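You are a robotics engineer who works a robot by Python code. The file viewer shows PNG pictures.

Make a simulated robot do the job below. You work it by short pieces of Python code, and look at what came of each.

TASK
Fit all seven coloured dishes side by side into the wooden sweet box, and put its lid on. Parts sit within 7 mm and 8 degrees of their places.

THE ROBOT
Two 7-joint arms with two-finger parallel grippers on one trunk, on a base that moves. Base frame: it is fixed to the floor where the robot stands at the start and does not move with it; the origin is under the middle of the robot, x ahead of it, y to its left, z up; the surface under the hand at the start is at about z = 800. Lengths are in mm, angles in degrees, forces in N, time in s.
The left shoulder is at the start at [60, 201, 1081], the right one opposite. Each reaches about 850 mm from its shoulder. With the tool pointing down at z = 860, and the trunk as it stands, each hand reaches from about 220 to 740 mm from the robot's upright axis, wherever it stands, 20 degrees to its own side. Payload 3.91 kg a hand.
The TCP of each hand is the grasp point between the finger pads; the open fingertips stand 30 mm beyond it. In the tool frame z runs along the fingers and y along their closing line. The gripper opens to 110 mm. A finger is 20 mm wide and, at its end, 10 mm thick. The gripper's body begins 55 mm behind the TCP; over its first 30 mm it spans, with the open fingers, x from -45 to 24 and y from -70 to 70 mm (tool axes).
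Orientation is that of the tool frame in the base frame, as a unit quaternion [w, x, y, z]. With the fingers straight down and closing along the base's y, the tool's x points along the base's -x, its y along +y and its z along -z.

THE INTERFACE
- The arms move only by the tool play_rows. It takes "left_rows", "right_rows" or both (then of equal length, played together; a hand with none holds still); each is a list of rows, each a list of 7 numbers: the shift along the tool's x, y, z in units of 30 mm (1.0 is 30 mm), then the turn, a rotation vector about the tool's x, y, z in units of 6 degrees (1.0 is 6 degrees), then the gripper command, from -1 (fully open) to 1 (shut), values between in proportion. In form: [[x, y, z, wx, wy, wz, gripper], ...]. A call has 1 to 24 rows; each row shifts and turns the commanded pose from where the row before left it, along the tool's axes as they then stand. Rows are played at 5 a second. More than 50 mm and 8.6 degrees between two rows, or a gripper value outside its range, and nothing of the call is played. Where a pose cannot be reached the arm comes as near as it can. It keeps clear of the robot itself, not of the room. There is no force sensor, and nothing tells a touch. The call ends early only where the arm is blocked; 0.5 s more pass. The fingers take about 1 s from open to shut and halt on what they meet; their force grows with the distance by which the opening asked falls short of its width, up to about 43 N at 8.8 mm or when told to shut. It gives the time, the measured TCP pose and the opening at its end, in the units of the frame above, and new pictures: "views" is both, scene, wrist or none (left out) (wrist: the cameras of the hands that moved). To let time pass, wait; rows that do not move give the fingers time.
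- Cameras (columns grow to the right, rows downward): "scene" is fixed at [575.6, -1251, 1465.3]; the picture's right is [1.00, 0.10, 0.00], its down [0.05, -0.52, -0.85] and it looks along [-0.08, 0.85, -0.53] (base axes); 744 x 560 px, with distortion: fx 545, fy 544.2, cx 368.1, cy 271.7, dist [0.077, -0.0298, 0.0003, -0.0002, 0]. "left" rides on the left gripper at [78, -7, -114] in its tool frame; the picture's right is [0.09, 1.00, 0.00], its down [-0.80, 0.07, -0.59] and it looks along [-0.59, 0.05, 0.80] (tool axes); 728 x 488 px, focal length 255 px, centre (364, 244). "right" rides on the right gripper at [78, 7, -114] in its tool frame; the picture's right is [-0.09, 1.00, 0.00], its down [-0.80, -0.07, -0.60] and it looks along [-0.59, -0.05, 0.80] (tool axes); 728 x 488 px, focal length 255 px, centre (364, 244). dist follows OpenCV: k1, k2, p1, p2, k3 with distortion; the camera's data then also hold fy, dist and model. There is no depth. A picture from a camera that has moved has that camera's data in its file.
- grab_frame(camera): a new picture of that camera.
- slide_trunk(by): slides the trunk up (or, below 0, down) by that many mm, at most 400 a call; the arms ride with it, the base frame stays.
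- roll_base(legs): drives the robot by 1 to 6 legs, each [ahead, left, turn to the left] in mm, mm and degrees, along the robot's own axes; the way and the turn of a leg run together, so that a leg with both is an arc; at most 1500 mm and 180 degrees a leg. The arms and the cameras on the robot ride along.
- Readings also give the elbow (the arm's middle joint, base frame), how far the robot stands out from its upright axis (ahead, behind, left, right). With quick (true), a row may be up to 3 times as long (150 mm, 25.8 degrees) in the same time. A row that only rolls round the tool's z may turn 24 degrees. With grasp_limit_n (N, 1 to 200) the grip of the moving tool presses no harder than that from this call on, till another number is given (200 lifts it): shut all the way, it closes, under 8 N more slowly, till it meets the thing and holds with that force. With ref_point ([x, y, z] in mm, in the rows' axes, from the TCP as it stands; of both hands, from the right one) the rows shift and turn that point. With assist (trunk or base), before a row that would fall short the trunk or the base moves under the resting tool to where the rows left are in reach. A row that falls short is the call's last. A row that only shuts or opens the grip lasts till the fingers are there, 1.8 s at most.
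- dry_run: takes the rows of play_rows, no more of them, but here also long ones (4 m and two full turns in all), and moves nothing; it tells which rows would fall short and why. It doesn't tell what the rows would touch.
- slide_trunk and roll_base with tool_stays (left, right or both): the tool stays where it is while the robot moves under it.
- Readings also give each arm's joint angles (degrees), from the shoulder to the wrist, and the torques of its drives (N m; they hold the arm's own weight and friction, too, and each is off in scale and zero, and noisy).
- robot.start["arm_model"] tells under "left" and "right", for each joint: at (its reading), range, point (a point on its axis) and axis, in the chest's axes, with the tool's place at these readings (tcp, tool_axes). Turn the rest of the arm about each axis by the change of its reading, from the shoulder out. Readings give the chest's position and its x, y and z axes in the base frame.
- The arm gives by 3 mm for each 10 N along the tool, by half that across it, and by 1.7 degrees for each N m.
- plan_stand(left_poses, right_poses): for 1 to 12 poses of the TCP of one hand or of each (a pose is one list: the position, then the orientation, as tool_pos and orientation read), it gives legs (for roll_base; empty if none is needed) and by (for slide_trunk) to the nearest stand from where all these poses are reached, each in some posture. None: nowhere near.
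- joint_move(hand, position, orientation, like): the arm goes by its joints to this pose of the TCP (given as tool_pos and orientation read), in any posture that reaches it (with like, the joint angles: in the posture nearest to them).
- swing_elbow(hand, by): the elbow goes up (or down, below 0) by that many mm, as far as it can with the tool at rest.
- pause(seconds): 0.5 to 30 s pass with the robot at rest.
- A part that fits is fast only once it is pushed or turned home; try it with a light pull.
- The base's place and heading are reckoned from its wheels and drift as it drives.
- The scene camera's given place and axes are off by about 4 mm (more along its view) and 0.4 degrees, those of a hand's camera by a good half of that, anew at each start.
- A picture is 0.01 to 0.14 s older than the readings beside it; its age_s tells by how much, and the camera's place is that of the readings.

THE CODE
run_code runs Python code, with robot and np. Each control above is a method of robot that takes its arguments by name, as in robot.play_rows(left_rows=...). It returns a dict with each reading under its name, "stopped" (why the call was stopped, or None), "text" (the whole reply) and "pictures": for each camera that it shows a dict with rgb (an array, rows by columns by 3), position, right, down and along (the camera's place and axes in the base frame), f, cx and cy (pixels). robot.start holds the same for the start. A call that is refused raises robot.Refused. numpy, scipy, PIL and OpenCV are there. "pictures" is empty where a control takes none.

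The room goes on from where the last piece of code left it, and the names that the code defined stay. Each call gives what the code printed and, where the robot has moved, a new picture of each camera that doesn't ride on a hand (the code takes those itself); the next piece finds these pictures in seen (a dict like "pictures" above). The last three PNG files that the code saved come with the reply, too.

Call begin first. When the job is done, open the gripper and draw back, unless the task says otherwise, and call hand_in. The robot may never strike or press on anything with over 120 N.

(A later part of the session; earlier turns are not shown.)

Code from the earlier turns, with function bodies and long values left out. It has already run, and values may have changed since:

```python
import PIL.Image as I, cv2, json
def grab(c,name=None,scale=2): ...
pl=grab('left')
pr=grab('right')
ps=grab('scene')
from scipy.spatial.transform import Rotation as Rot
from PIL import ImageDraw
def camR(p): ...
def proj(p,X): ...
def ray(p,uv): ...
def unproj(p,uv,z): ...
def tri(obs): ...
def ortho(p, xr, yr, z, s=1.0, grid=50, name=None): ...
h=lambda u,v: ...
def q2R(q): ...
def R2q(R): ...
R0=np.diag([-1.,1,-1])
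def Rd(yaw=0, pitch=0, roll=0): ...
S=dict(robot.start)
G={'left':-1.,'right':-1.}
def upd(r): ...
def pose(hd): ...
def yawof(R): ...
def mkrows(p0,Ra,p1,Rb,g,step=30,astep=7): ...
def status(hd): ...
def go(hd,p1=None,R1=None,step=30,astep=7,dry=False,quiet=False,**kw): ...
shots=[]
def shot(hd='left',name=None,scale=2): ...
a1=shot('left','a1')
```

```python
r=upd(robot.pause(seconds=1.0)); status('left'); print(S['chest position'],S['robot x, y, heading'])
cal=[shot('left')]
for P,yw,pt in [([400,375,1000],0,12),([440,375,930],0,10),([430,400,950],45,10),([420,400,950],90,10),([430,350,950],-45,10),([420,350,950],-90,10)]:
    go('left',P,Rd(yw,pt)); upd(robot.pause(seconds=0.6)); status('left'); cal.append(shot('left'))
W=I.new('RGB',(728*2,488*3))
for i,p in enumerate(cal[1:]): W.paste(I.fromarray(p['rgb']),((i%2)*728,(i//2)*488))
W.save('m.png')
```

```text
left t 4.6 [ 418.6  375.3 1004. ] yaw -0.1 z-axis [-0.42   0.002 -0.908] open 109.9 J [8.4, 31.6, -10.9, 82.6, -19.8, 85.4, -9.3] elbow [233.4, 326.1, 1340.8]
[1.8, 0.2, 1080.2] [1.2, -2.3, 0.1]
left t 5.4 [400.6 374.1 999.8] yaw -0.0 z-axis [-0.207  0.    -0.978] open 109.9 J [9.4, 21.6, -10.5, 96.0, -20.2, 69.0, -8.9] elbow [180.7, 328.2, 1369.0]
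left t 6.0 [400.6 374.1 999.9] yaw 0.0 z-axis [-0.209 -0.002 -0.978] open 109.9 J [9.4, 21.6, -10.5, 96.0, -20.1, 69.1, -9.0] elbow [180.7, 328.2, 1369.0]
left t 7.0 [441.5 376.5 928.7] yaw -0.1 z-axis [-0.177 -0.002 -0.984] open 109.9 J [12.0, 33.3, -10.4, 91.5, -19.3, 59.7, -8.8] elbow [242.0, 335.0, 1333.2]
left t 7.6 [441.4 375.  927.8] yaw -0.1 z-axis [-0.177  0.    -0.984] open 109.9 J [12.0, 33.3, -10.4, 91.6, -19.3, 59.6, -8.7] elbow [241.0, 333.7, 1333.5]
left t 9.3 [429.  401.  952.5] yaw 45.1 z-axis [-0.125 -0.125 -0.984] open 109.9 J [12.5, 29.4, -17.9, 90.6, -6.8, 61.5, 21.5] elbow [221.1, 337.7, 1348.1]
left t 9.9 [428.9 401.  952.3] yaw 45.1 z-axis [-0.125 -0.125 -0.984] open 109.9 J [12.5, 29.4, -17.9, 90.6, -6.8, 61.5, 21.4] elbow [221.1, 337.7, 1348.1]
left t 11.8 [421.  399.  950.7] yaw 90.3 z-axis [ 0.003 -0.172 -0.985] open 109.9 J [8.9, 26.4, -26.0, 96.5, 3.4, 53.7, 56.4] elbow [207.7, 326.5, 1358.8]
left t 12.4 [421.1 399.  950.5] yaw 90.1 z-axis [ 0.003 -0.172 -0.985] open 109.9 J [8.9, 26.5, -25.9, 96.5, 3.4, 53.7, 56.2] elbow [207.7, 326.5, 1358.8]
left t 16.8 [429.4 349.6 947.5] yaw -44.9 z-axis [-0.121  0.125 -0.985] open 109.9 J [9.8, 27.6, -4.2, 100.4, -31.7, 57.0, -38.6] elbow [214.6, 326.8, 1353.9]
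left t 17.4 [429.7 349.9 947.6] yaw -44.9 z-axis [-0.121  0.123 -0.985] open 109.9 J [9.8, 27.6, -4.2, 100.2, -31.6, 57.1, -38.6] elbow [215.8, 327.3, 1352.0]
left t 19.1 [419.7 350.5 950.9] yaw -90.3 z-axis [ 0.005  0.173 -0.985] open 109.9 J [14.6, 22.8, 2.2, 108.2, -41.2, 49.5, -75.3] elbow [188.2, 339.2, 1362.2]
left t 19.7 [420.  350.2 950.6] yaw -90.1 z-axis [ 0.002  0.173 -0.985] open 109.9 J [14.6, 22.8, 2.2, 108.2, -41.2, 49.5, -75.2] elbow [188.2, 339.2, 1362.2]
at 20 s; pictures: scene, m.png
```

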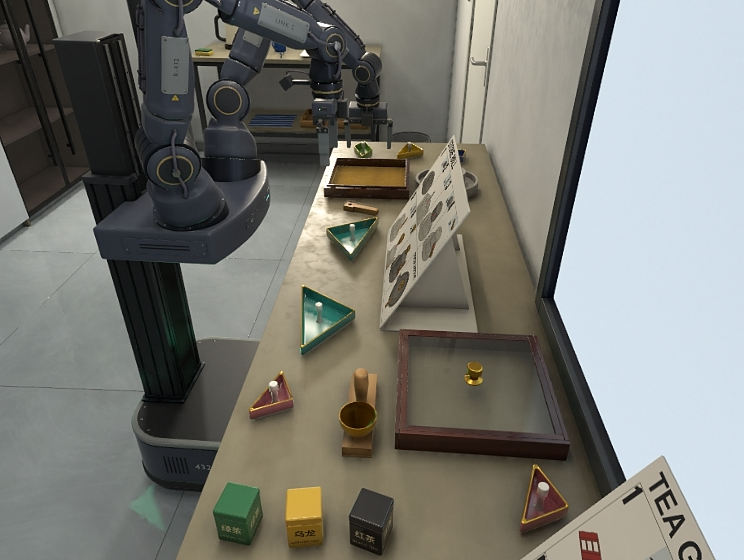

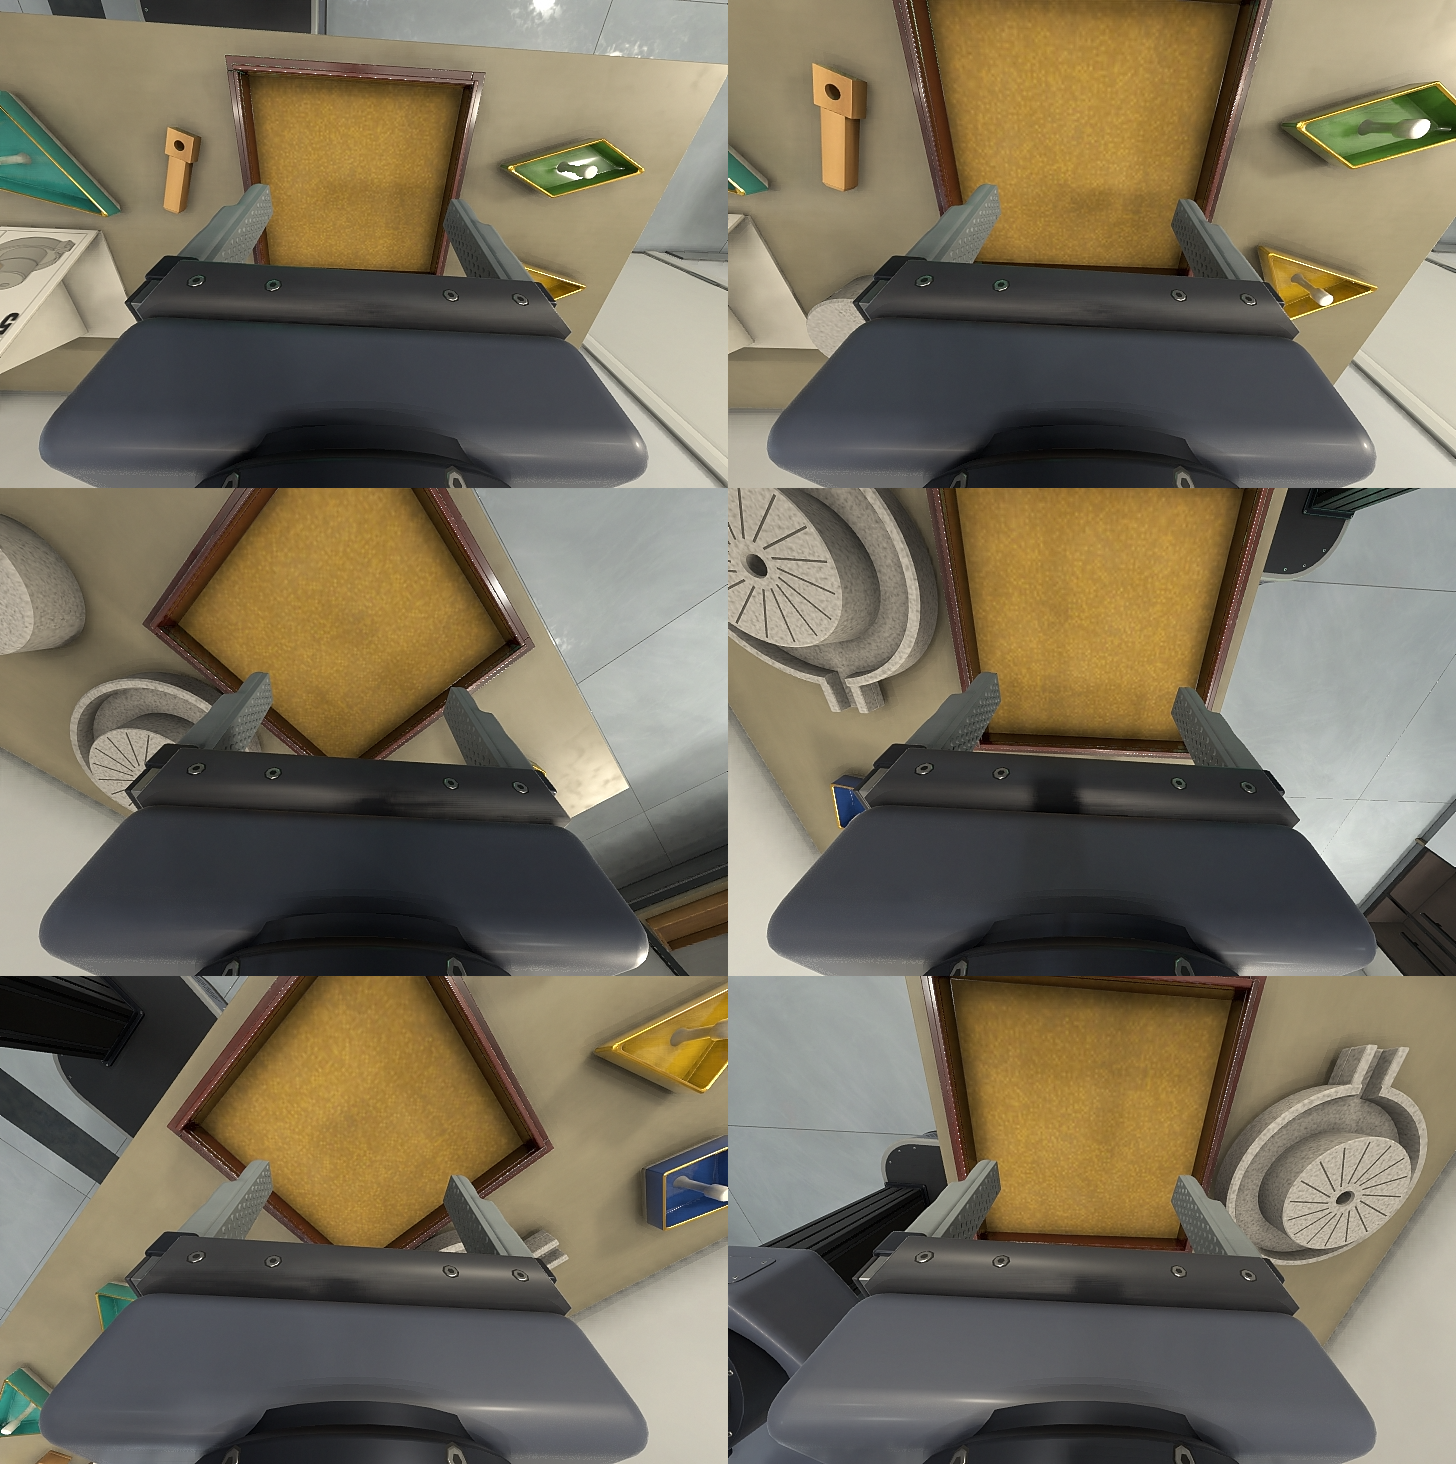

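```python
from scipy.optimize import least_squares
import scipy.ndimage as ndi
for p in cal:
    print(np.round(p['tR'].T@(p['position']-p['tp']),2), np.round((camR(p)@p['tR']).ravel(),4))
def feltmask(p):
    hsv=cv2.cvtColor(p['rgb'],cv2.COLOR_RGB2HSV).astype(int)
    m=(hsv[...,0]>15)&(hsv[...,0]<28)&(hsv[...,1]>130)&(hsv[...,2]>90)
    return ndi.binary_erosion(ndi.binary_closing(m,iterations=2),iterations=3)
XR=(290,550);YR=(245,500);sc=1.5
def orth_hp(p,z):
    q=dict(p); g=p['rgb'].astype(np.float32).mean(2); q['rgb']=g
    o=ortho(q,XR,YR,z,sc); o=cv2.GaussianBlur(o,(0,0),1.2)-cv2.GaussianBlur(o,(0,0),6)
    q['rgb']=feltmask(p).astype(np.float32); m=ortho(q,XR,YR,z,sc)>0.9
    return o,m
views=cal+[a1]
O=[orth_hp(p,805) for p in views]
def o2w(u,v,z): return np.array([XR[1]-(v+.5)/sc,YR[1]-(u+.5)/sc,z])
def subpix(Rm):
    _,mx,_,(x,y)=cv2.minMaxLoc(Rm)
    if 0<x<Rm.shape[1]-1 and 0<y<Rm.shape[0]-1:
        dx=.5*(Rm[y,x-1]-Rm[y,x+1])/(Rm[y,x-1]-2*mx+Rm[y,x+1]);dy=.5*(Rm[y-1,x]-Rm[y+1,x])/(Rm[y-1,x]-2*mx+Rm[y+1,x])
        return mx,x+dx,y+dy
    return 0,0,0
M=[];w=24;sr=14
for i in range(len(views)):
  for j in range(i+1,len(views)):
    ds=[]
    for v in range(50,O[0][0].shape[0]-50,30):
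      for u in range(50,O[0][0].shape[1]-50,30):
        if O[i][1][v-w:v+w+1,u-w:u+w+1].all() and O[j][1][v-w-4:v+w+5,u-w-4:u+w+5].all():
            mx,x,y=subpix(cv2.matchTemplate(O[j][0][v-w-sr:v+w+sr+1,u-w-sr:u+w+sr+1],O[i][0][v-w:v+w+1,u-w:u+w+1],cv2.TM_CCOEFF_NORMED))
            if mx>.5:
                M.append((i,j,proj(views[i],o2w(u,v,805))[0],proj(views[j],o2w(u+x-sr,v+y-sr,805))[0]));ds.append([-(y-sr)/sc,-(x-sr)/sc])
    if ds: print(i,j,len(ds),np.round(np.median(ds,0),2),np.round(np.std(ds,0),2))
```

```text
[  75.58   -5.85 -112.69] [ 0.0864  0.9963  0.0012 -0.8009  0.0702 -0.5945 -0.5924  0.0503  0.8041]
[  76.15   -7.04 -111.96] [ 0.0866  0.9963 -0.0011 -0.7986  0.0688 -0.5978 -0.5956  0.0527  0.8016]
[  77.14   -5.23 -113.52] [ 8.910e-02  9.960e-01 -6.000e-04 -8.004e-01  7.130e-02 -5.953e-01
 -5.928e-01  5.350e-02  8.035e-01]
[  77.3    -6.75 -112.3 ] [ 8.480e-02  9.965e-01 -3.000e-04 -7.998e-01  6.790e-02 -5.964e-01
 -5.942e-01  5.090e-02  8.027e-01]
[  77.57   -6.64 -111.71] [ 0.085   0.9964  0.     -0.8011  0.0684 -0.5946 -0.5925  0.0505  0.804 ]
[  77.15   -5.21 -114.07] [ 0.0877  0.9961 -0.0023 -0.8014  0.0693 -0.5942 -0.5917  0.0539  0.8043]
[  79.17   -5.83 -113.  ] [ 0.0882  0.9961 -0.0017 -0.8014  0.0699 -0.5941 -0.5916  0.0537  0.8044]
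0 1 66 [ 2.08 -1.07] [0.09 0.08]
0 2 60 [ 0.22 -0.67] [0.3  0.34]
0 3 64 [2.35 0.01] [0.27 0.24]
0 4 67 [2.84 0.43] [0.25 0.23]
0 5 64 [-0.02  0.69] [0.25 0.32]
0 6 66 [-1.3   3.26] [0.33 0.35]
0 7 66 [ 2.03 -0.67] [0.29 0.31]
1 2 67 [-1.8   0.42] [0.27 0.3 ]
1 3 72 [0.26 1.03] [0.25 0.24]
1 4 74 [0.73 1.44] [0.24 0.19]
1 5 71 [-2.06  1.73] [0.2  0.27]
1 6 73 [-3.33  4.31] [0.27 0.31]
1 7 77 [0.01 0.36] [0.22 0.26]
2 3 61 [2.05 0.62] [0.13 0.14]
2 4 65 [2.51 1.11] [0.17 0.15]
2 5 61 [-0.32  1.34] [0.08 0.05]
2 6 64 [-1.62  3.86] [0.06 0.05]
2 7 66 [ 1.73 -0.04] [0.06 0.05]
3 4 65 [0.5  0.48] [0.06 0.05]
3 5 64 [-2.33  0.74] [0.12 0.13]
3 6 69 [-3.67  3.28] [0.13 0.17]
3 7 71 [-0.31 -0.64] [0.18 0.12]
4 5 69 [-2.81  0.22] [0.14 0.13]
4 6 68 [-4.15  2.76] [0.15 0.17]
4 7 73 [-0.77 -1.14] [0.2  0.11]
5 6 64 [-1.26  2.55] [0.08 0.04]
5 7 68 [ 2.06 -1.37] [0.06 0.03]
6 7 76 [ 3.35 -3.92] [0.09 0.07]
at 20 s; pictures: none, as the robot has not moved
```

```python
Rm0=Rot.from_matrix([ (camR(p)@p['tR']).T for p in views]).mean().as_matrix()  # cam->tool
tm0=np.mean([p['tR'].T@(p['position']-p['tp']) for p in views],0); print(tm0)
print(np.round(q2R(robot.start['left_orientation']).T@(pl['position']-robot.start['left_tool_pos']),2))
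def corr(p,x,mode='cam'):
    if mode=='cam': Rc=camR(p).T; t=p['position']
    elif mode=='tool': Rc=p['tR']@Rm0; t=p['tp']+p['tR']@tm0
    else:
        Rc=Rot.from_matrix([camR(p).T,p['tR']@Rm0]).mean().as_matrix(); t=(p['position']+p['tp']+p['tR']@tm0)/2
    u,_,vt=np.linalg.svd(Rc);Rc=u@vt
    q=dict(p); R2=Rc@Rot.from_rotvec(np.radians(x[3:6])).as_matrix()
    q['position']=t+Rc@Rm0.T@x[:3]; q['right'],q['down'],q['along']=R2.T
    return q
Mi=np.array([m[0] for m in M]);Mj=np.array([m[1] for m in M]);Ua=np.array([m[2] for m in M]);Ub=np.array([m[3] for m in M])
def res(x,mode):
    A=np.zeros((len(M),3));B=A.copy()
    for k,p in enumerate(views):
        q=corr(p,x,mode)
        if (Mi==k).any():A[Mi==k]=unproj(q,Ua[Mi==k],x[6])
        if (Mj==k).any():B[Mj==k]=unproj(q,Ub[Mj==k],x[6])
    return np.r_[(A-B)[:,:2].ravel()*.1,x[:3]/2.5,x[3:6]/.25]
for mode in['cam','tool','avg']:
    s=least_squares(res,[0,0,0,0,0,0,805.],args=(mode,))
    print(mode,np.round(s.x,2),'rms',np.sqrt(np.mean((s.fun[:-6]*10)**2)))
```

```text
[  77.10984875   -6.03484878 -113.0993296 ]
[  79.    -5.3 -114.2]
cam [-2.40e+00  1.62e+00 -1.36e+00  1.10e-01  1.20e-01  8.00e-02  8.17e+02] rms 0.6839561697990699
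tool [ 6.6000e-01  2.1600e+00 -2.6900e+00 -7.0000e-02 -2.0000e-01  3.5000e-01
  8.1257e+02] rms 0.5782364809649878
avg [-8.7000e-01  1.8800e+00 -2.0300e+00  2.0000e-02 -4.0000e-02  2.1000e-01
  8.1481e+02] rms 0.5135723546369957
at 20 s; pictures: none, as the robot has not moved
```

```python
def crop(p,u0,v0,u1,v1,s=6,name=None,tick=10,gain=1.0,marks=None):
    im=p['rgb'][v0:v1,u0:u1].astype(float)
    if gain!=1: im=255*(im/255)**(1/gain)
    J=I.fromarray(im.clip(0,255).astype(np.uint8)).resize(((u1-u0)*s,(v1-v0)*s),I.BICUBIC)
    d=ImageDraw.Draw(J)
    if tick:
        for u in range(-(-u0//tick)*tick,u1,tick): d.line([((u-u0+.5)*s,0),((u-u0+.5)*s,6)],fill='red'); d.text(((u-u0+.5)*s+2,6),str(u),fill='red')
        for v in range(-(-v0//tick)*tick,v1,tick): d.line([(0,(v-v0+.5)*s),(6,(v-v0+.5)*s)],fill='red'); d.text((8,(v-v0+.5)*s-5),str(v),fill='red')
    for poly,col in (marks or []):
        uv=proj(p,poly); pts=[((u-u0+.5)*s,(v-v0+.5)*s) for u,v in uv]
        if len(pts)>1: d.line(pts+[pts[0]],fill=col,width=1)
        else: d.ellipse([pts[0][0]-2,pts[0][1]-2,pts[0][0]+2,pts[0][1]+2],outline=col)
    if name: J.save(name+'.png')
    return J
def mont(L,name,cols=2):
    w=max(j.width for j in L);hh=max(j.height for j in L)
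    W=I.new('RGB',(w*cols,hh*(-(-len(L)//cols))))
    for i,j in enumerate(L): W.paste(j,((i%cols)*w,(i//cols)*hh))
    W.save(name+'.png')
mont([crop(cal[3],130,100,220,180,8,gain=1.6),crop(cal[3],460,110,550,190,8,gain=1.6),crop(cal[5],155,110,245,190,8,gain=1.6),crop(cal[5],475,125,565,205,8,gain=1.6)],'m')
crop(ps,315,135,485,215,8,'s',gain=1.5);crop(ps,385,320,580,465,7,'s2',gain=1.3)
```

```text
at 20 s; pictures: m.png, s.png, s2.png
```

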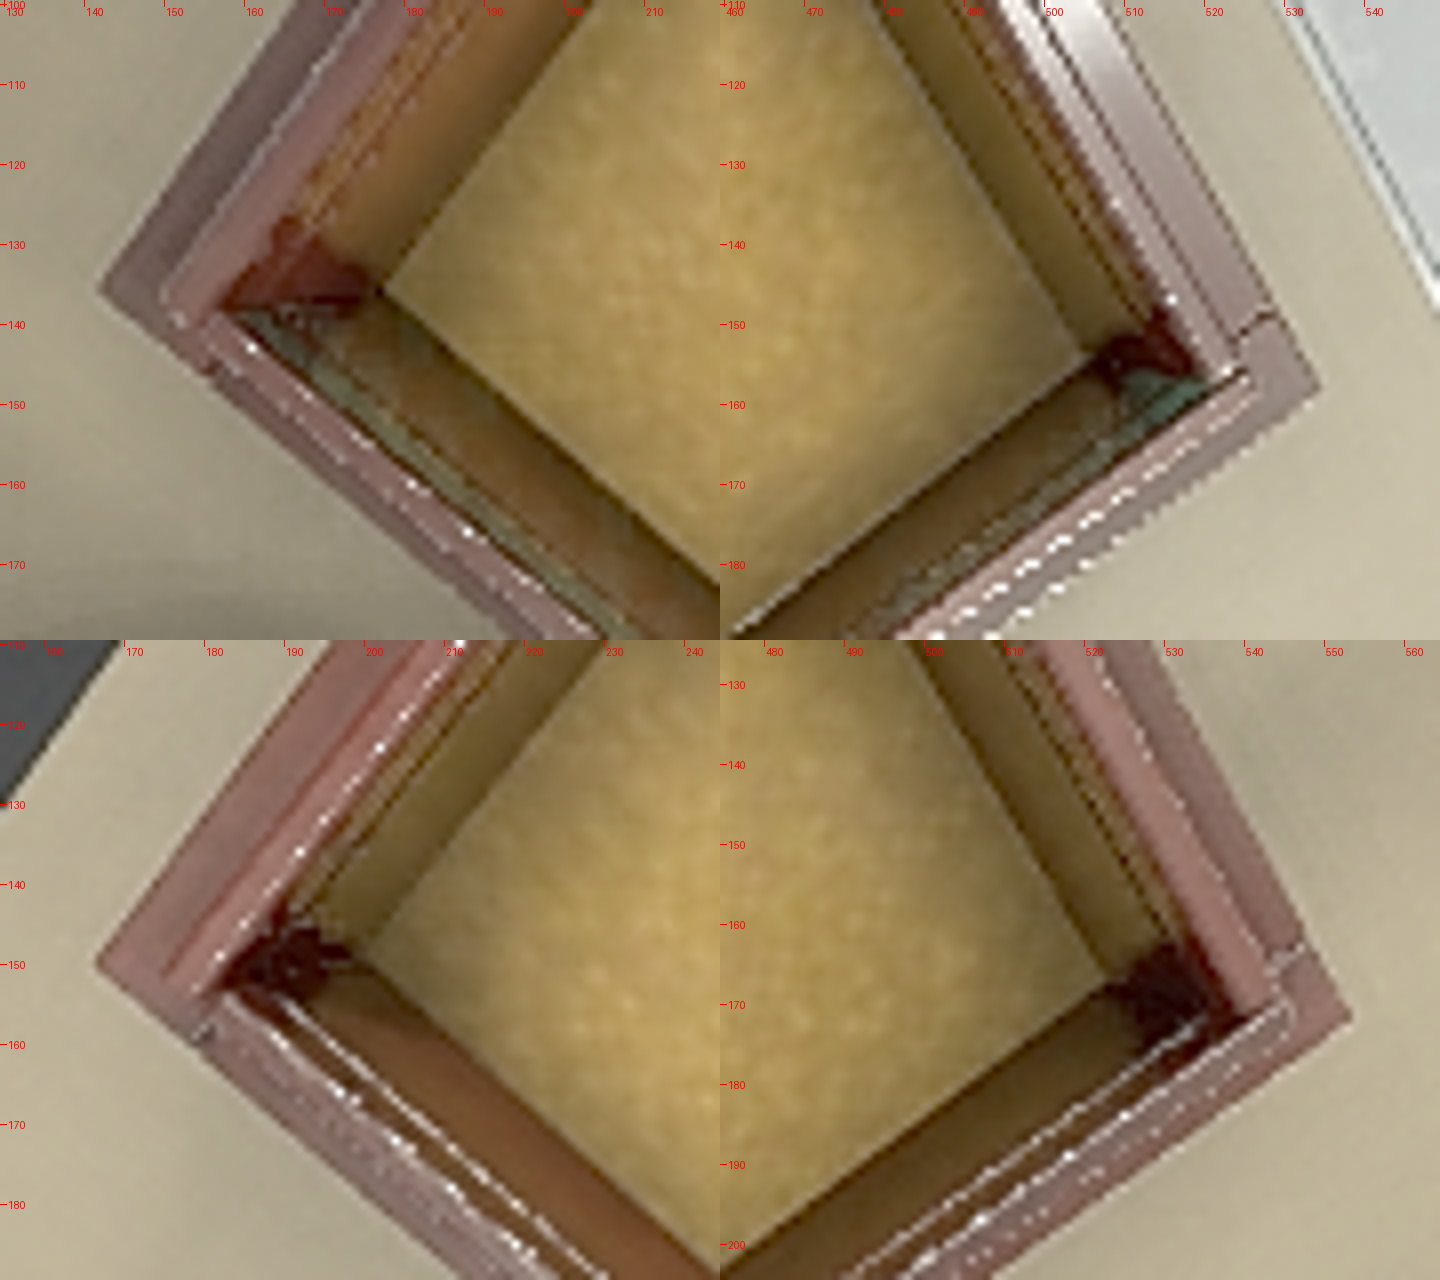

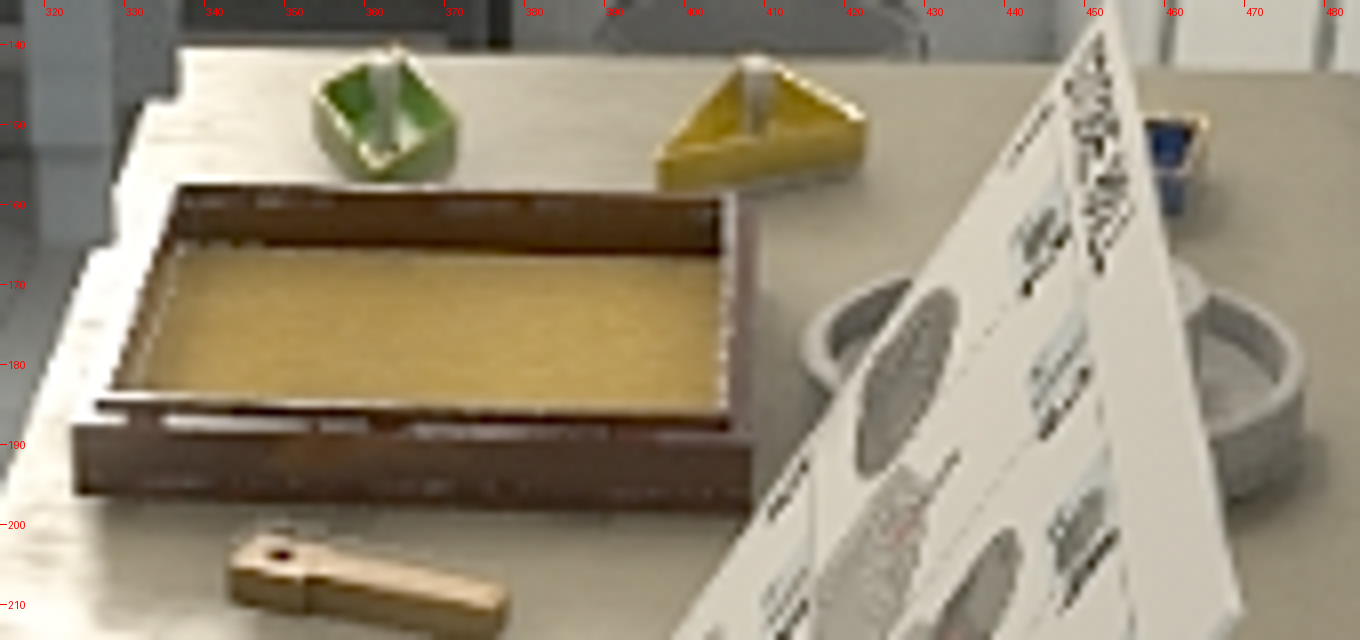

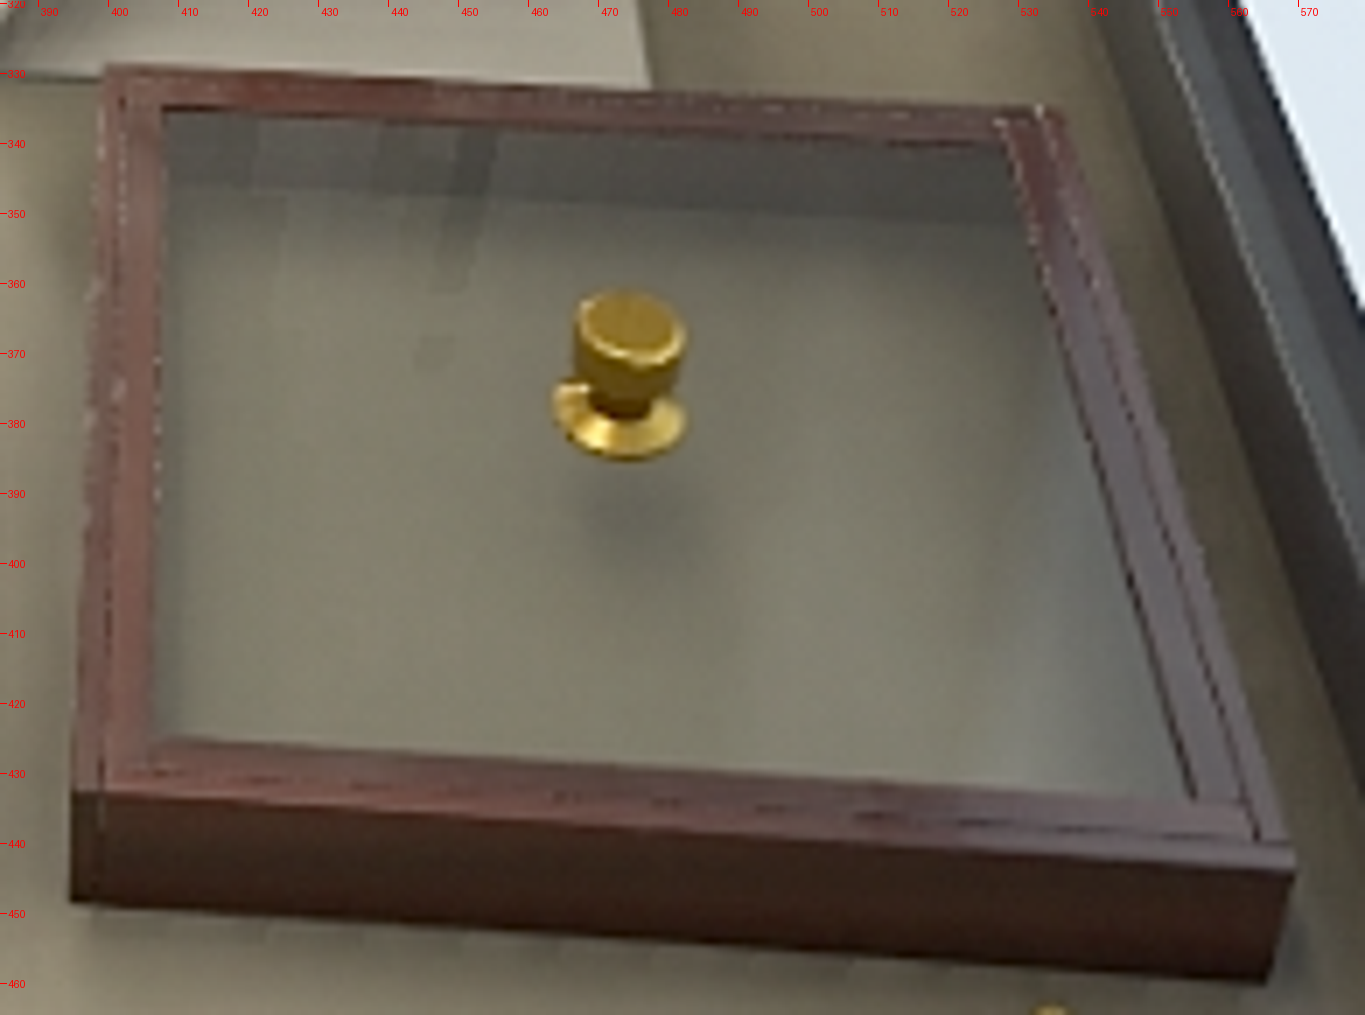

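```python
def Rz(a): return Rot.from_euler('z',a,degrees=True).as_matrix()
def sq(c,yaw,hw,z): # corners: (+,+),(-,+),(-,-),(+,-)
    return (np.array([[1,1,0],[-1,1,0],[-1,-1,0],[1,-1,0]])*hw)@Rz(yaw).T+[c[0],c[1],z]
def pert(q,d):
    q=dict(q); R=Rot.from_rotvec(np.radians(d[3:6])).as_matrix()@camR(q).T
    q['position']=q['position']+d[:3]; q['right'],q['down'],q['along']=R.T; return q
# (view, level, corner, uv)
CP=[(3,0,3,(141.75,135.75)),(3,1,3,(156.6,137.6)),(3,2,3,(177.5,135.9)),(3,0,1,(534.9,157.75)),(3,1,1,(520.75,157.25)),(3,2,1,(506.75,153.6)),
    (5,0,2,(166.25,149.9)),(5,1,2,(181.4,152.6)),(5,2,2,(198.9,148.9)),(5,0,0,(553.75,171.5)),(5,1,0,(539.5,171.1)),(5,2,0,(523,167.4)),
    (0,0,2,h(479,174)),(0,0,1,h(934,204)),(7,0,0,h(882,462))]
nv=len(views)
def unpack(x):
    Q=[pert(corr(p,x[:6],'avg'),x[14+6*k:20+6*k]) for k,p in enumerate(views)]
    cx,cy,yw,ho,zo,hi,zl=x[7:14]
    return Q,[sq((cx,cy),yw,ho,zo),sq((cx,cy),yw,hi,zl),sq((cx,cy),yw,hi,x[6])]
def res2(x):
    Q,L=unpack(x)
    A=np.zeros((len(M),3));B=A.copy()
    for k,q in enumerate(Q):
        if (Mi==k).any():A[Mi==k]=unproj(q,Ua[Mi==k],x[6])
        if (Mj==k).any():B[Mj==k]=unproj(q,Ub[Mj==k],x[6])
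    sc_=(1120-810)/(1120-x[6])
    r=[(proj(Q[v],L[l][c])[0]-uv)/0.5 for v,l,c,uv in CP]
    d=x[14:].reshape(-1,6)
    return np.r_[np.ravel(r),(A-B)[:,:2].ravel()*sc_/0.25,x[:3]/2.5,x[3:6]/.25,(d[:,:3]/0.6).ravel(),(d[:,3:]/.1).ravel()]
x0=np.r_[np.zeros(6),810,420,365,1.5,125,828,113,836,np.zeros(6*nv)]
s=least_squares(res2,x0,loss='soft_l1');xb=s.x
print(np.round(xb[:14],2));print(np.round(xb[14:].reshape(-1,6),2));print(np.round(s.fun[:30]*.5,1)); print(np.std(s.fun[30:30+2*len(M)])*.25)
print(np.round(np.sqrt(np.diag(np.linalg.inv(s.jac.T@s.jac)))[:14],2))
```

```text
[-1.0800e+00  1.7400e+00 -1.4200e+00 -1.0000e-02  7.0000e-02  2.5000e-01
  8.1216e+02  4.1982e+02  3.6852e+02  1.6900e+00  1.2458e+02  8.3371e+02
  1.1305e+02  8.3884e+02]
[[ 0.43 -0.27  0.33 -0.04 -0.02  0.1 ]
 [-0.03 -0.   -0.09  0.07  0.01 -0.03]
 [ 0.2   0.61  0.38  0.05 -0.04  0.  ]
 [-0.06 -0.39 -0.39 -0.02 -0.16  0.02]
 [-0.01  0.35 -0.44  0.06 -0.26  0.02]
 [-0.19  0.33  0.49  0.11  0.04 -0.03]
 [ 0.09 -0.42  0.01  0.22 -0.05 -0.03]
 [-0.43 -0.1  -0.36  0.1  -0.03 -0.03]]
[ 0.2  0.5  0.5  0.2 -0.5 -0.2 -0.1  0.3  0.1  0.6 -1.1  0.4 -0.3  0.6
  0.  -0.3 -0.2 -0.1 -0.7 -0.1  0.3  0.4 -0.1 -0.9 -1.1 -0.2 -0.3 -0.7
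 -0.3 -0.1]
0.03464873707062776
[0.61 0.37 2.06 0.06 0.13 0.26 2.82 0.46 0.47 0.29 1.4  3.48 0.88 2.77]
at 20 s; pictures: none, as the robot has not moved
```

```python
def settle(hd='left',t=0.5):
    upd(robot.pause(seconds=t))
new=[]
for P,R in [([380,375,1000],Rd(0,0)),([330,370,920],Rd(0,-15)),([400,470,950],Rd(0,10,-25)),([480,380,950],Rd(0,40)),([420,290,970],Rd(0,10,25)),([430,370,885],Rd(0,10))]:
    go('left',P,R,quiet=True); settle(); status('left'); new.append(shot('left'))
go('left',[430,400,1000],Rd(0,0))
mont([I.fromarray(p['rgb']) for p in new],'m')
```

```text
left t 23.2 [ 379.5  373.6 1002. ] yaw 0.1 z-axis [ 0.002 -0.002 -1.   ] open 109.9 J [12.3, 11.7, -9.3, 108.0, -20.7, 54.6, -10.0] elbow [126.1, 329.3, 1387.7]
left t 24.9 [328.8 371.5 920.4] yaw 0.0 z-axis [ 0.258  0.004 -0.966] open 109.9 J [22.9, 10.2, -12.2, 130.0, -18.6, 17.0, -20.5] elbow [113.9, 338.0, 1386.6]
left t 27.0 [402.7 470.3 948.4] yaw -4.9 z-axis [-0.156  0.42  -0.894] open 109.9 J [3.5, 29.3, -25.2, 100.0, -43.8, 51.0, 2.4] elbow [225.3, 310.8, 1355.3]
left t 29.8 [479.7 382.2 947.9] yaw 0.2 z-axis [-0.646  0.002 -0.763] open 109.9 J [9.8, 56.3, -14.7, 54.2, -17.3, 103.5, -13.0] elbow [341.1, 310.0, 1237.9]
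left t 31.9 [419.2 288.9 970.9] yaw 4.7 z-axis [-0.155 -0.424 -0.892] open 109.9 J [16.2, 27.0, -4.3, 96.7, 4.1, 66.5, -18.3] elbow [208.1, 346.7, 1352.2]
left t 33.7 [432.  371.4 886.4] yaw -0.5 z-axis [-0.171  0.003 -0.985] open 109.9 J [10.4, 37.2, -15.0, 95.2, -17.0, 51.5, -10.2] elbow [263.0, 331.3, 1320.9]
left t 35.5 [429.5 402.2 997.2] yaw 0.2 z-axis [-0.004 -0.006 -1.   ] open 109.9 J [10.5, 20.3, -14.2, 95.8, -15.7, 57.5, -15.6] elbow [175.6, 331.0, 1372.0]
at 36 s; pictures: scene, m.png
```

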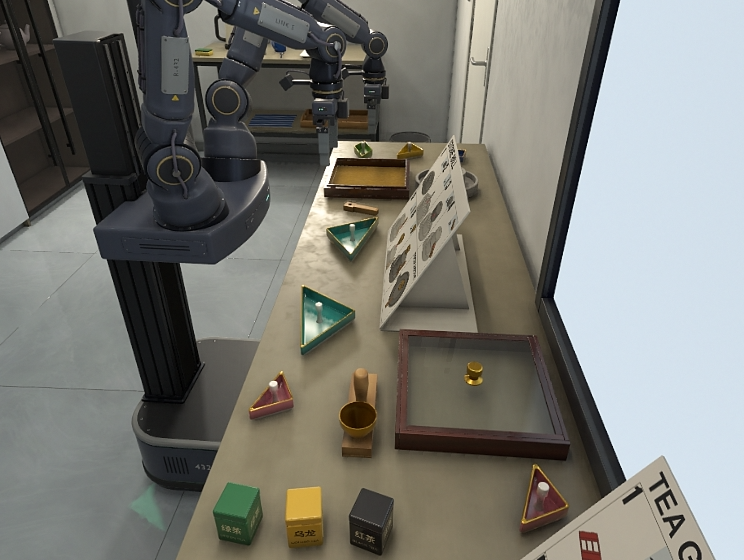

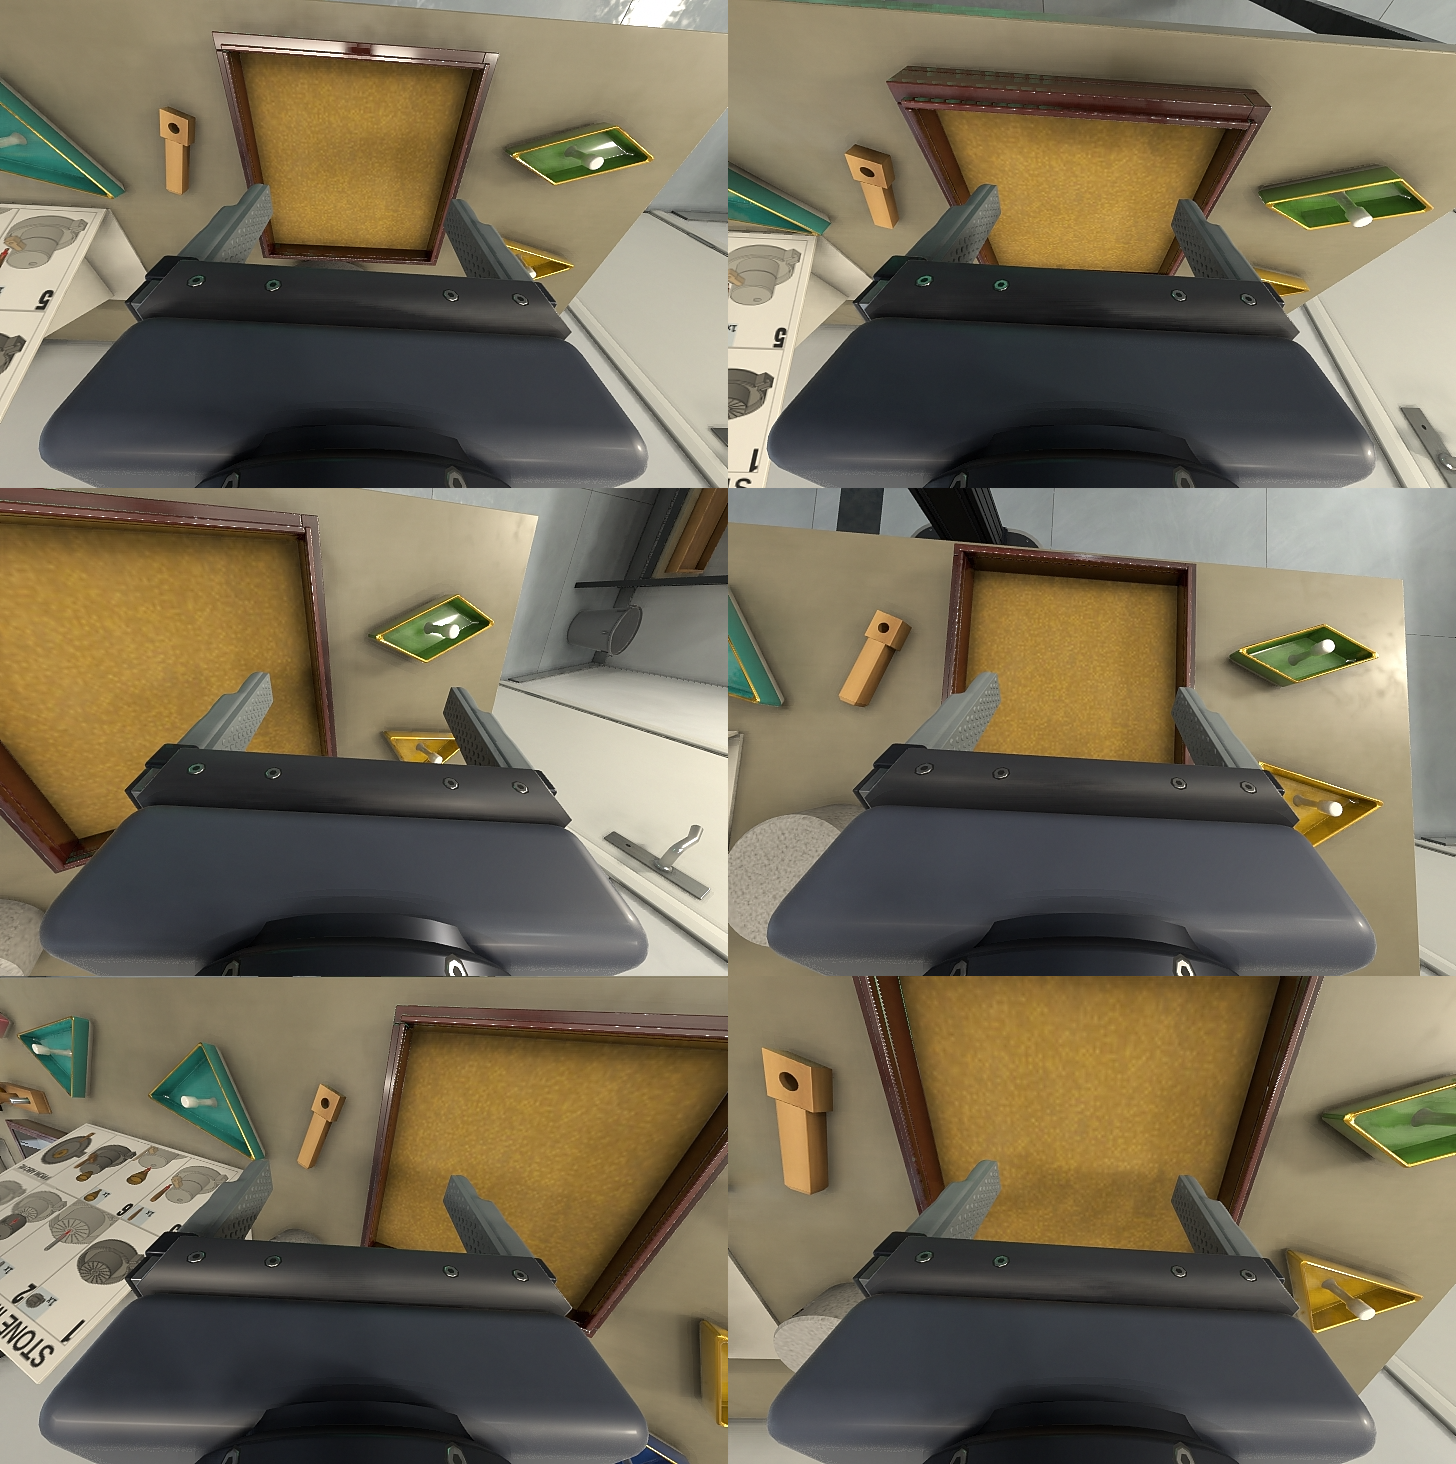

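```python
views=views[:8]+new; nv=len(views)
Q0=[corr(p,xb[:6],'avg') for p in views]; zf=xb[6]
O=[orth_hp(q,zf) for q in Q0]
M=[];w=20;sr=12
for i in range(nv):
  for j in range(i+1,nv):
    ds=[]
    for v in range(50,O[0][0].shape[0]-50,48):
      for u in range(50,O[0][0].shape[1]-50,48):
        if O[i][1][v-w:v+w+1,u-w:u+w+1].all() and O[j][1][v-w-4:v+w+5,u-w-4:u+w+5].all():
            mx,x,y=subpix(cv2.matchTemplate(O[j][0][v-w-sr:v+w+sr+1,u-w-sr:u+w+sr+1],O[i][0][v-w:v+w+1,u-w:u+w+1],cv2.TM_CCOEFF_NORMED))
            if mx>.55:
                M.append((i,j,proj(Q0[i],o2w(u,v,zf))[0],proj(Q0[j],o2w(u+x-sr,v+y-sr,zf))[0]));ds.append([-(y-sr)/sc,-(x-sr)/sc])
    if ds and i==1: print(i,j,len(ds),np.round(np.median(ds,0),2),np.round(np.std(ds,0),2))
Mi=np.array([m[0] for m in M]);Mj=np.array([m[1] for m in M]);Ua=np.array([m[2] for m in M]);Ub=np.array([m[3] for m in M])
x0=np.r_[xb[:14],np.zeros(6*nv)]
s=least_squares(res2,x0,loss='soft_l1');xb=s.x
np.set_printoptions(suppress=True,linewidth=160)
print(np.round(xb[:14],2));print(np.round(xb[14:].reshape(-1,6),2));print(np.round(s.fun[:30]*.5,1)); print(np.std(s.fun[30:30+2*len(M)])*.25)
print(np.round(np.sqrt(np.diag(np.linalg.inv(s.jac.T@s.jac)))[:14],2))
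Q,L=unpack(xb)
mk=[(L[0],'cyan'),(L[1],'yellow'),(L[2],'lime')]
mont([crop(Q[9],150,50,330,190,4,gain=1.5,marks=mk),crop(Q[9],380,60,560,200,4,gain=1.5,marks=mk),crop(Q[11],210,40,390,180,4,gain=1.5,marks=mk),crop(Q[10],200,0,380,140,4,gain=1.5,marks=mk)],'m')
```

```text
1 2 23 [-0.53 -0.5 ] [0.1  0.08]
1 3 24 [-0.74  0.8 ] [0.07 0.06]
1 4 25 [-1.33 -0.24] [0.1  0.07]
1 5 25 [ 0.22 -0.47] [0.11 0.08]
1 6 25 [-0.45 -0.29] [0.06 0.06]
1 7 25 [ 0.17 -0.11] [0.03 0.04]
1 8 25 [ 0.05 -0.31] [0.12 0.13]
1 9 25 [-0.43  0.11] [0.08 0.03]
1 10 11 [0.24 0.2 ] [0.14 0.09]
1 11 22 [0.64 0.23] [0.15 0.16]
1 12 14 [-0.11  0.39] [0.16 0.27]
1 13 16 [0.62 0.96] [0.07 0.1 ]
[ -0.89   1.86  -1.26   0.07  -0.03   0.32 811.4  419.44 368.03   1.59 124.85 833.05 113.29 838.19]
[[ 0.54 -0.23  0.41 -0.04 -0.05  0.07]
 [ 0.02  0.02  0.09  0.05  0.   -0.04]
 [ 0.24  0.41  0.31  0.05 -0.06 -0.  ]
 [ 0.23 -0.32 -0.33 -0.01 -0.06  0.03]
 [ 0.19  0.38 -0.43  0.05 -0.09  0.02]
 [-0.17  0.05  0.47  0.04  0.02 -0.03]
 [-0.01 -0.62 -0.09  0.07 -0.06 -0.03]
 [-0.25 -0.03 -0.07  0.06 -0.02 -0.03]
 [ 0.01  0.16 -0.68  0.08 -0.02 -0.01]
 [ 0.03  0.16  0.23 -0.01  0.03  0.  ]
 [-0.09  0.06  0.46  0.02  0.02  0.02]
 [-0.02  0.08  0.44 -0.01  0.02  0.02]
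 [-0.17  0.24 -1.31 -0.02 -0.01 -0.06]
 [-0.56 -0.64 -0.35 -0.07  0.03  0.07]]
[ 0.2  0.4  0.4  0.  -0.5 -0.3 -0.   0.2  0.1  0.5 -1.1  0.4 -0.2  0.6  0.1 -0.4 -0.1 -0.1 -0.5 -0.1  0.4  0.4  0.  -0.9 -1.1 -0.2 -0.3 -0.8 -0.2 -0. ]
0.03542779446321924
[0.43 0.36 0.8  0.04 0.06 0.1  0.83 0.42 0.42 0.12 1.09 2.25 0.41 1.02]
at 36 s; pictures: m.png
```

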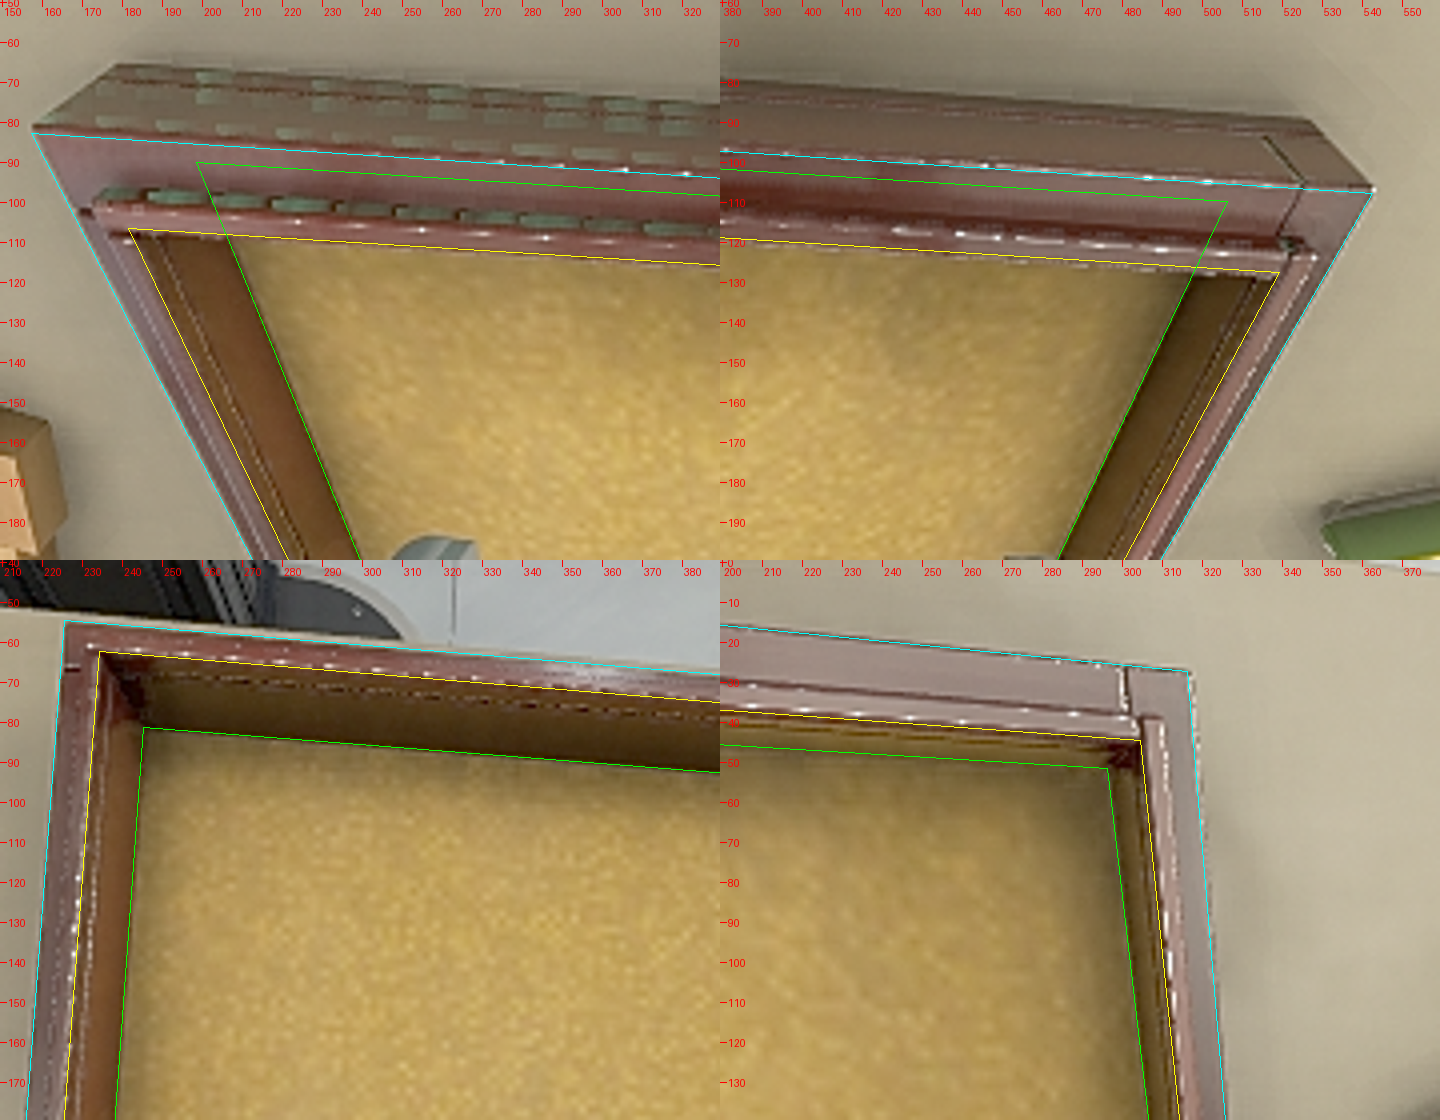

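```python
XC=xb[:6].copy()
BOX=dict(c=xb[7:9].copy(),yaw=xb[9],hi=113.25,ho=124.85,zf=xb[6],zl=838.8,zo=833.0)
BOX0={k:np.copy(v) for k,v in BOX.items()}
for z in [800,802,804,806]: print(z,proj(Q[9],sq(BOX['c'],BOX['yaw'],124.85,z))[[2,1]].round(1).ravel())
QB=Q
def cshot(hd='left',t=0.5):
    settle(hd,t); return corr(shot(hd),XC,'avg')
go('right',[370,-250,1090],Rd(0))
T=[]
for P,R in [([400,120,1000],Rd(0,0)),([410,0,950],Rd(0,10)),([410,-10,925],Rd(-40,5)),([370,0,900],Rd(0,-10))]:
    go('left',P,R); T.append(cshot())
mont([I.fromarray(p['rgb']) for p in T],'m')
```

```text
800 [181.6  65.  523.9  88. ]
802 [180.2  65.9 525.   89.1]
804 [178.9  66.9 526.   90.2]
806 [177.6  67.9 527.   91.3]
right t 37.4 [ 368.3 -252.5 1089.7] yaw 0.0 z-axis [ 0.006  0.004 -1.   ] open 110.2 J [-13.6, 3.0, -9.2, 109.4, -20.5, 70.0, 11.8] elbow [78.3, -310.4, 1400.9]
left t 40.6 [ 398.9  116.9 1002.5] yaw 0.1 z-axis [ 0.002  0.    -1.   ] open 109.9 J [-23.5, 23.7, -4.5, 110.8, -21.3, 54.2, 33.4] elbow [182.2, 257.8, 1392.2]
left t 42.6 [408.2   0.4 951.2] yaw -0.1 z-axis [-0.175  0.004 -0.985] open 109.9 J [-28.3, 44.9, 1.3, 95.6, -15.3, 59.5, 41.1] elbow [270.2, 174.6, 1346.7]
left t 44.7 [411.5 -10.3 922.6] yaw -40.3 z-axis [-0.067  0.056 -0.996] open 109.9 J [-26.6, 48.5, 7.2, 97.7, -28.5, 54.1, 13.4] elbow [286.1, 172.4, 1330.2]
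left t 46.9 [366.6   1.1 899.7] yaw 0.2 z-axis [ 0.175  0.004 -0.985] open 109.9 J [-47.3, 44.5, -13.8, 117.6, -30.2, 25.9, 63.5] elbow [220.0, 121.5, 1369.2]
at 47 s; pictures: scene, m.png
```

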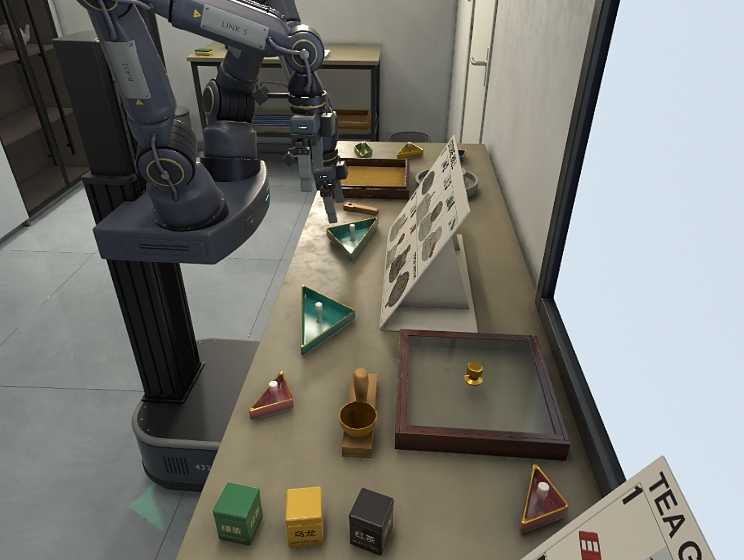

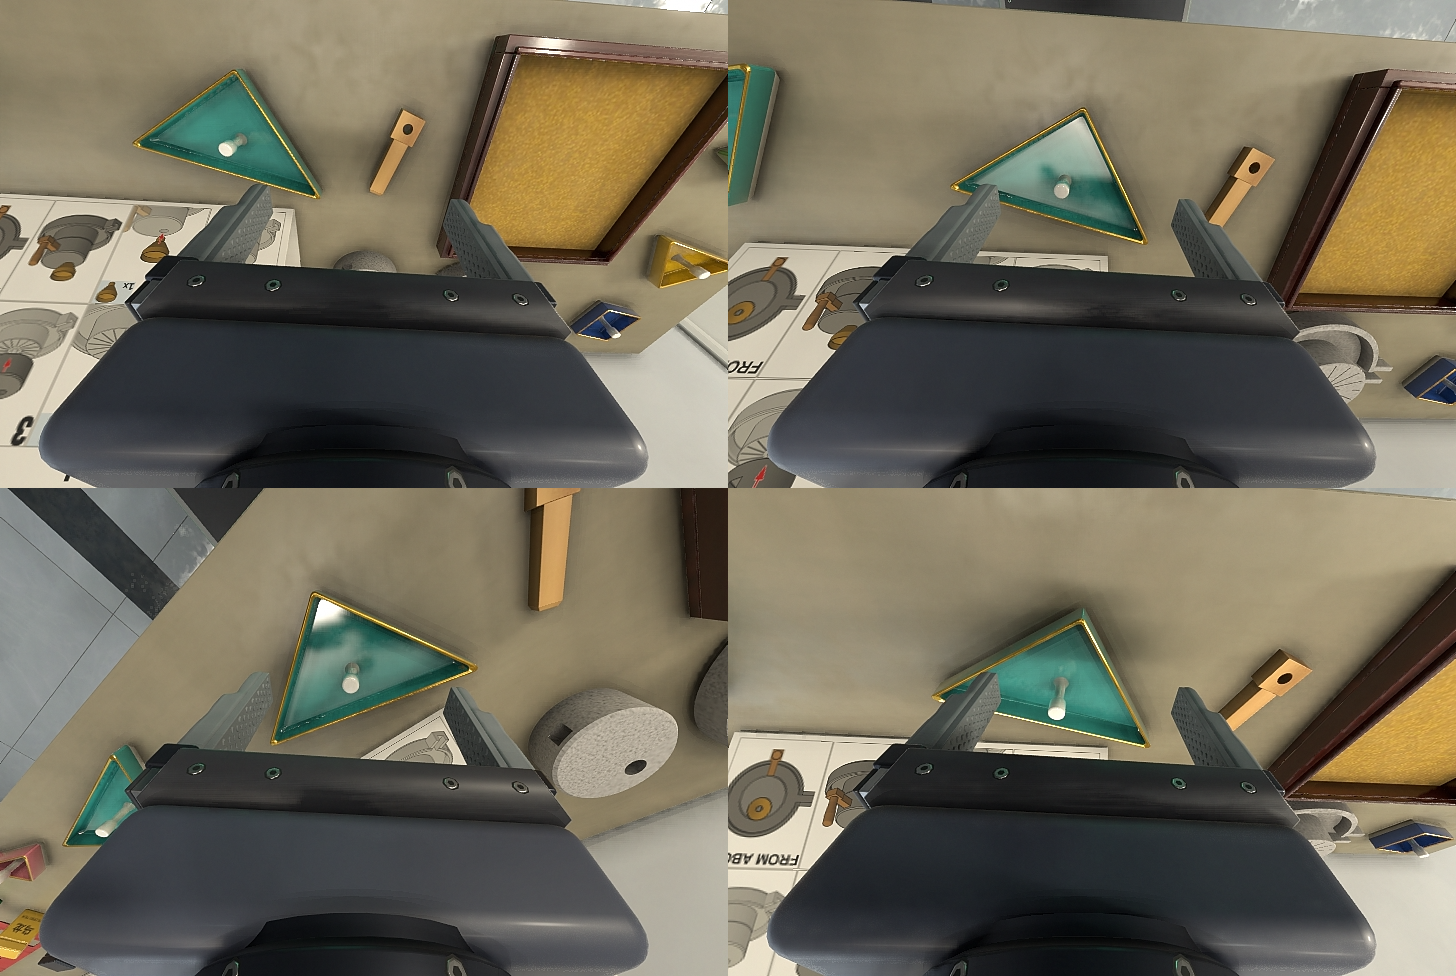

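```python
crop(T[2],260,90,490,270,6,'c1'); crop(T[3],195,105,435,275,6,'c2'); crop(QB[9],520,150,720,250,7,'c3')
```

```text
at 47 s; pictures: c1.png, c2.png, c3.png
```

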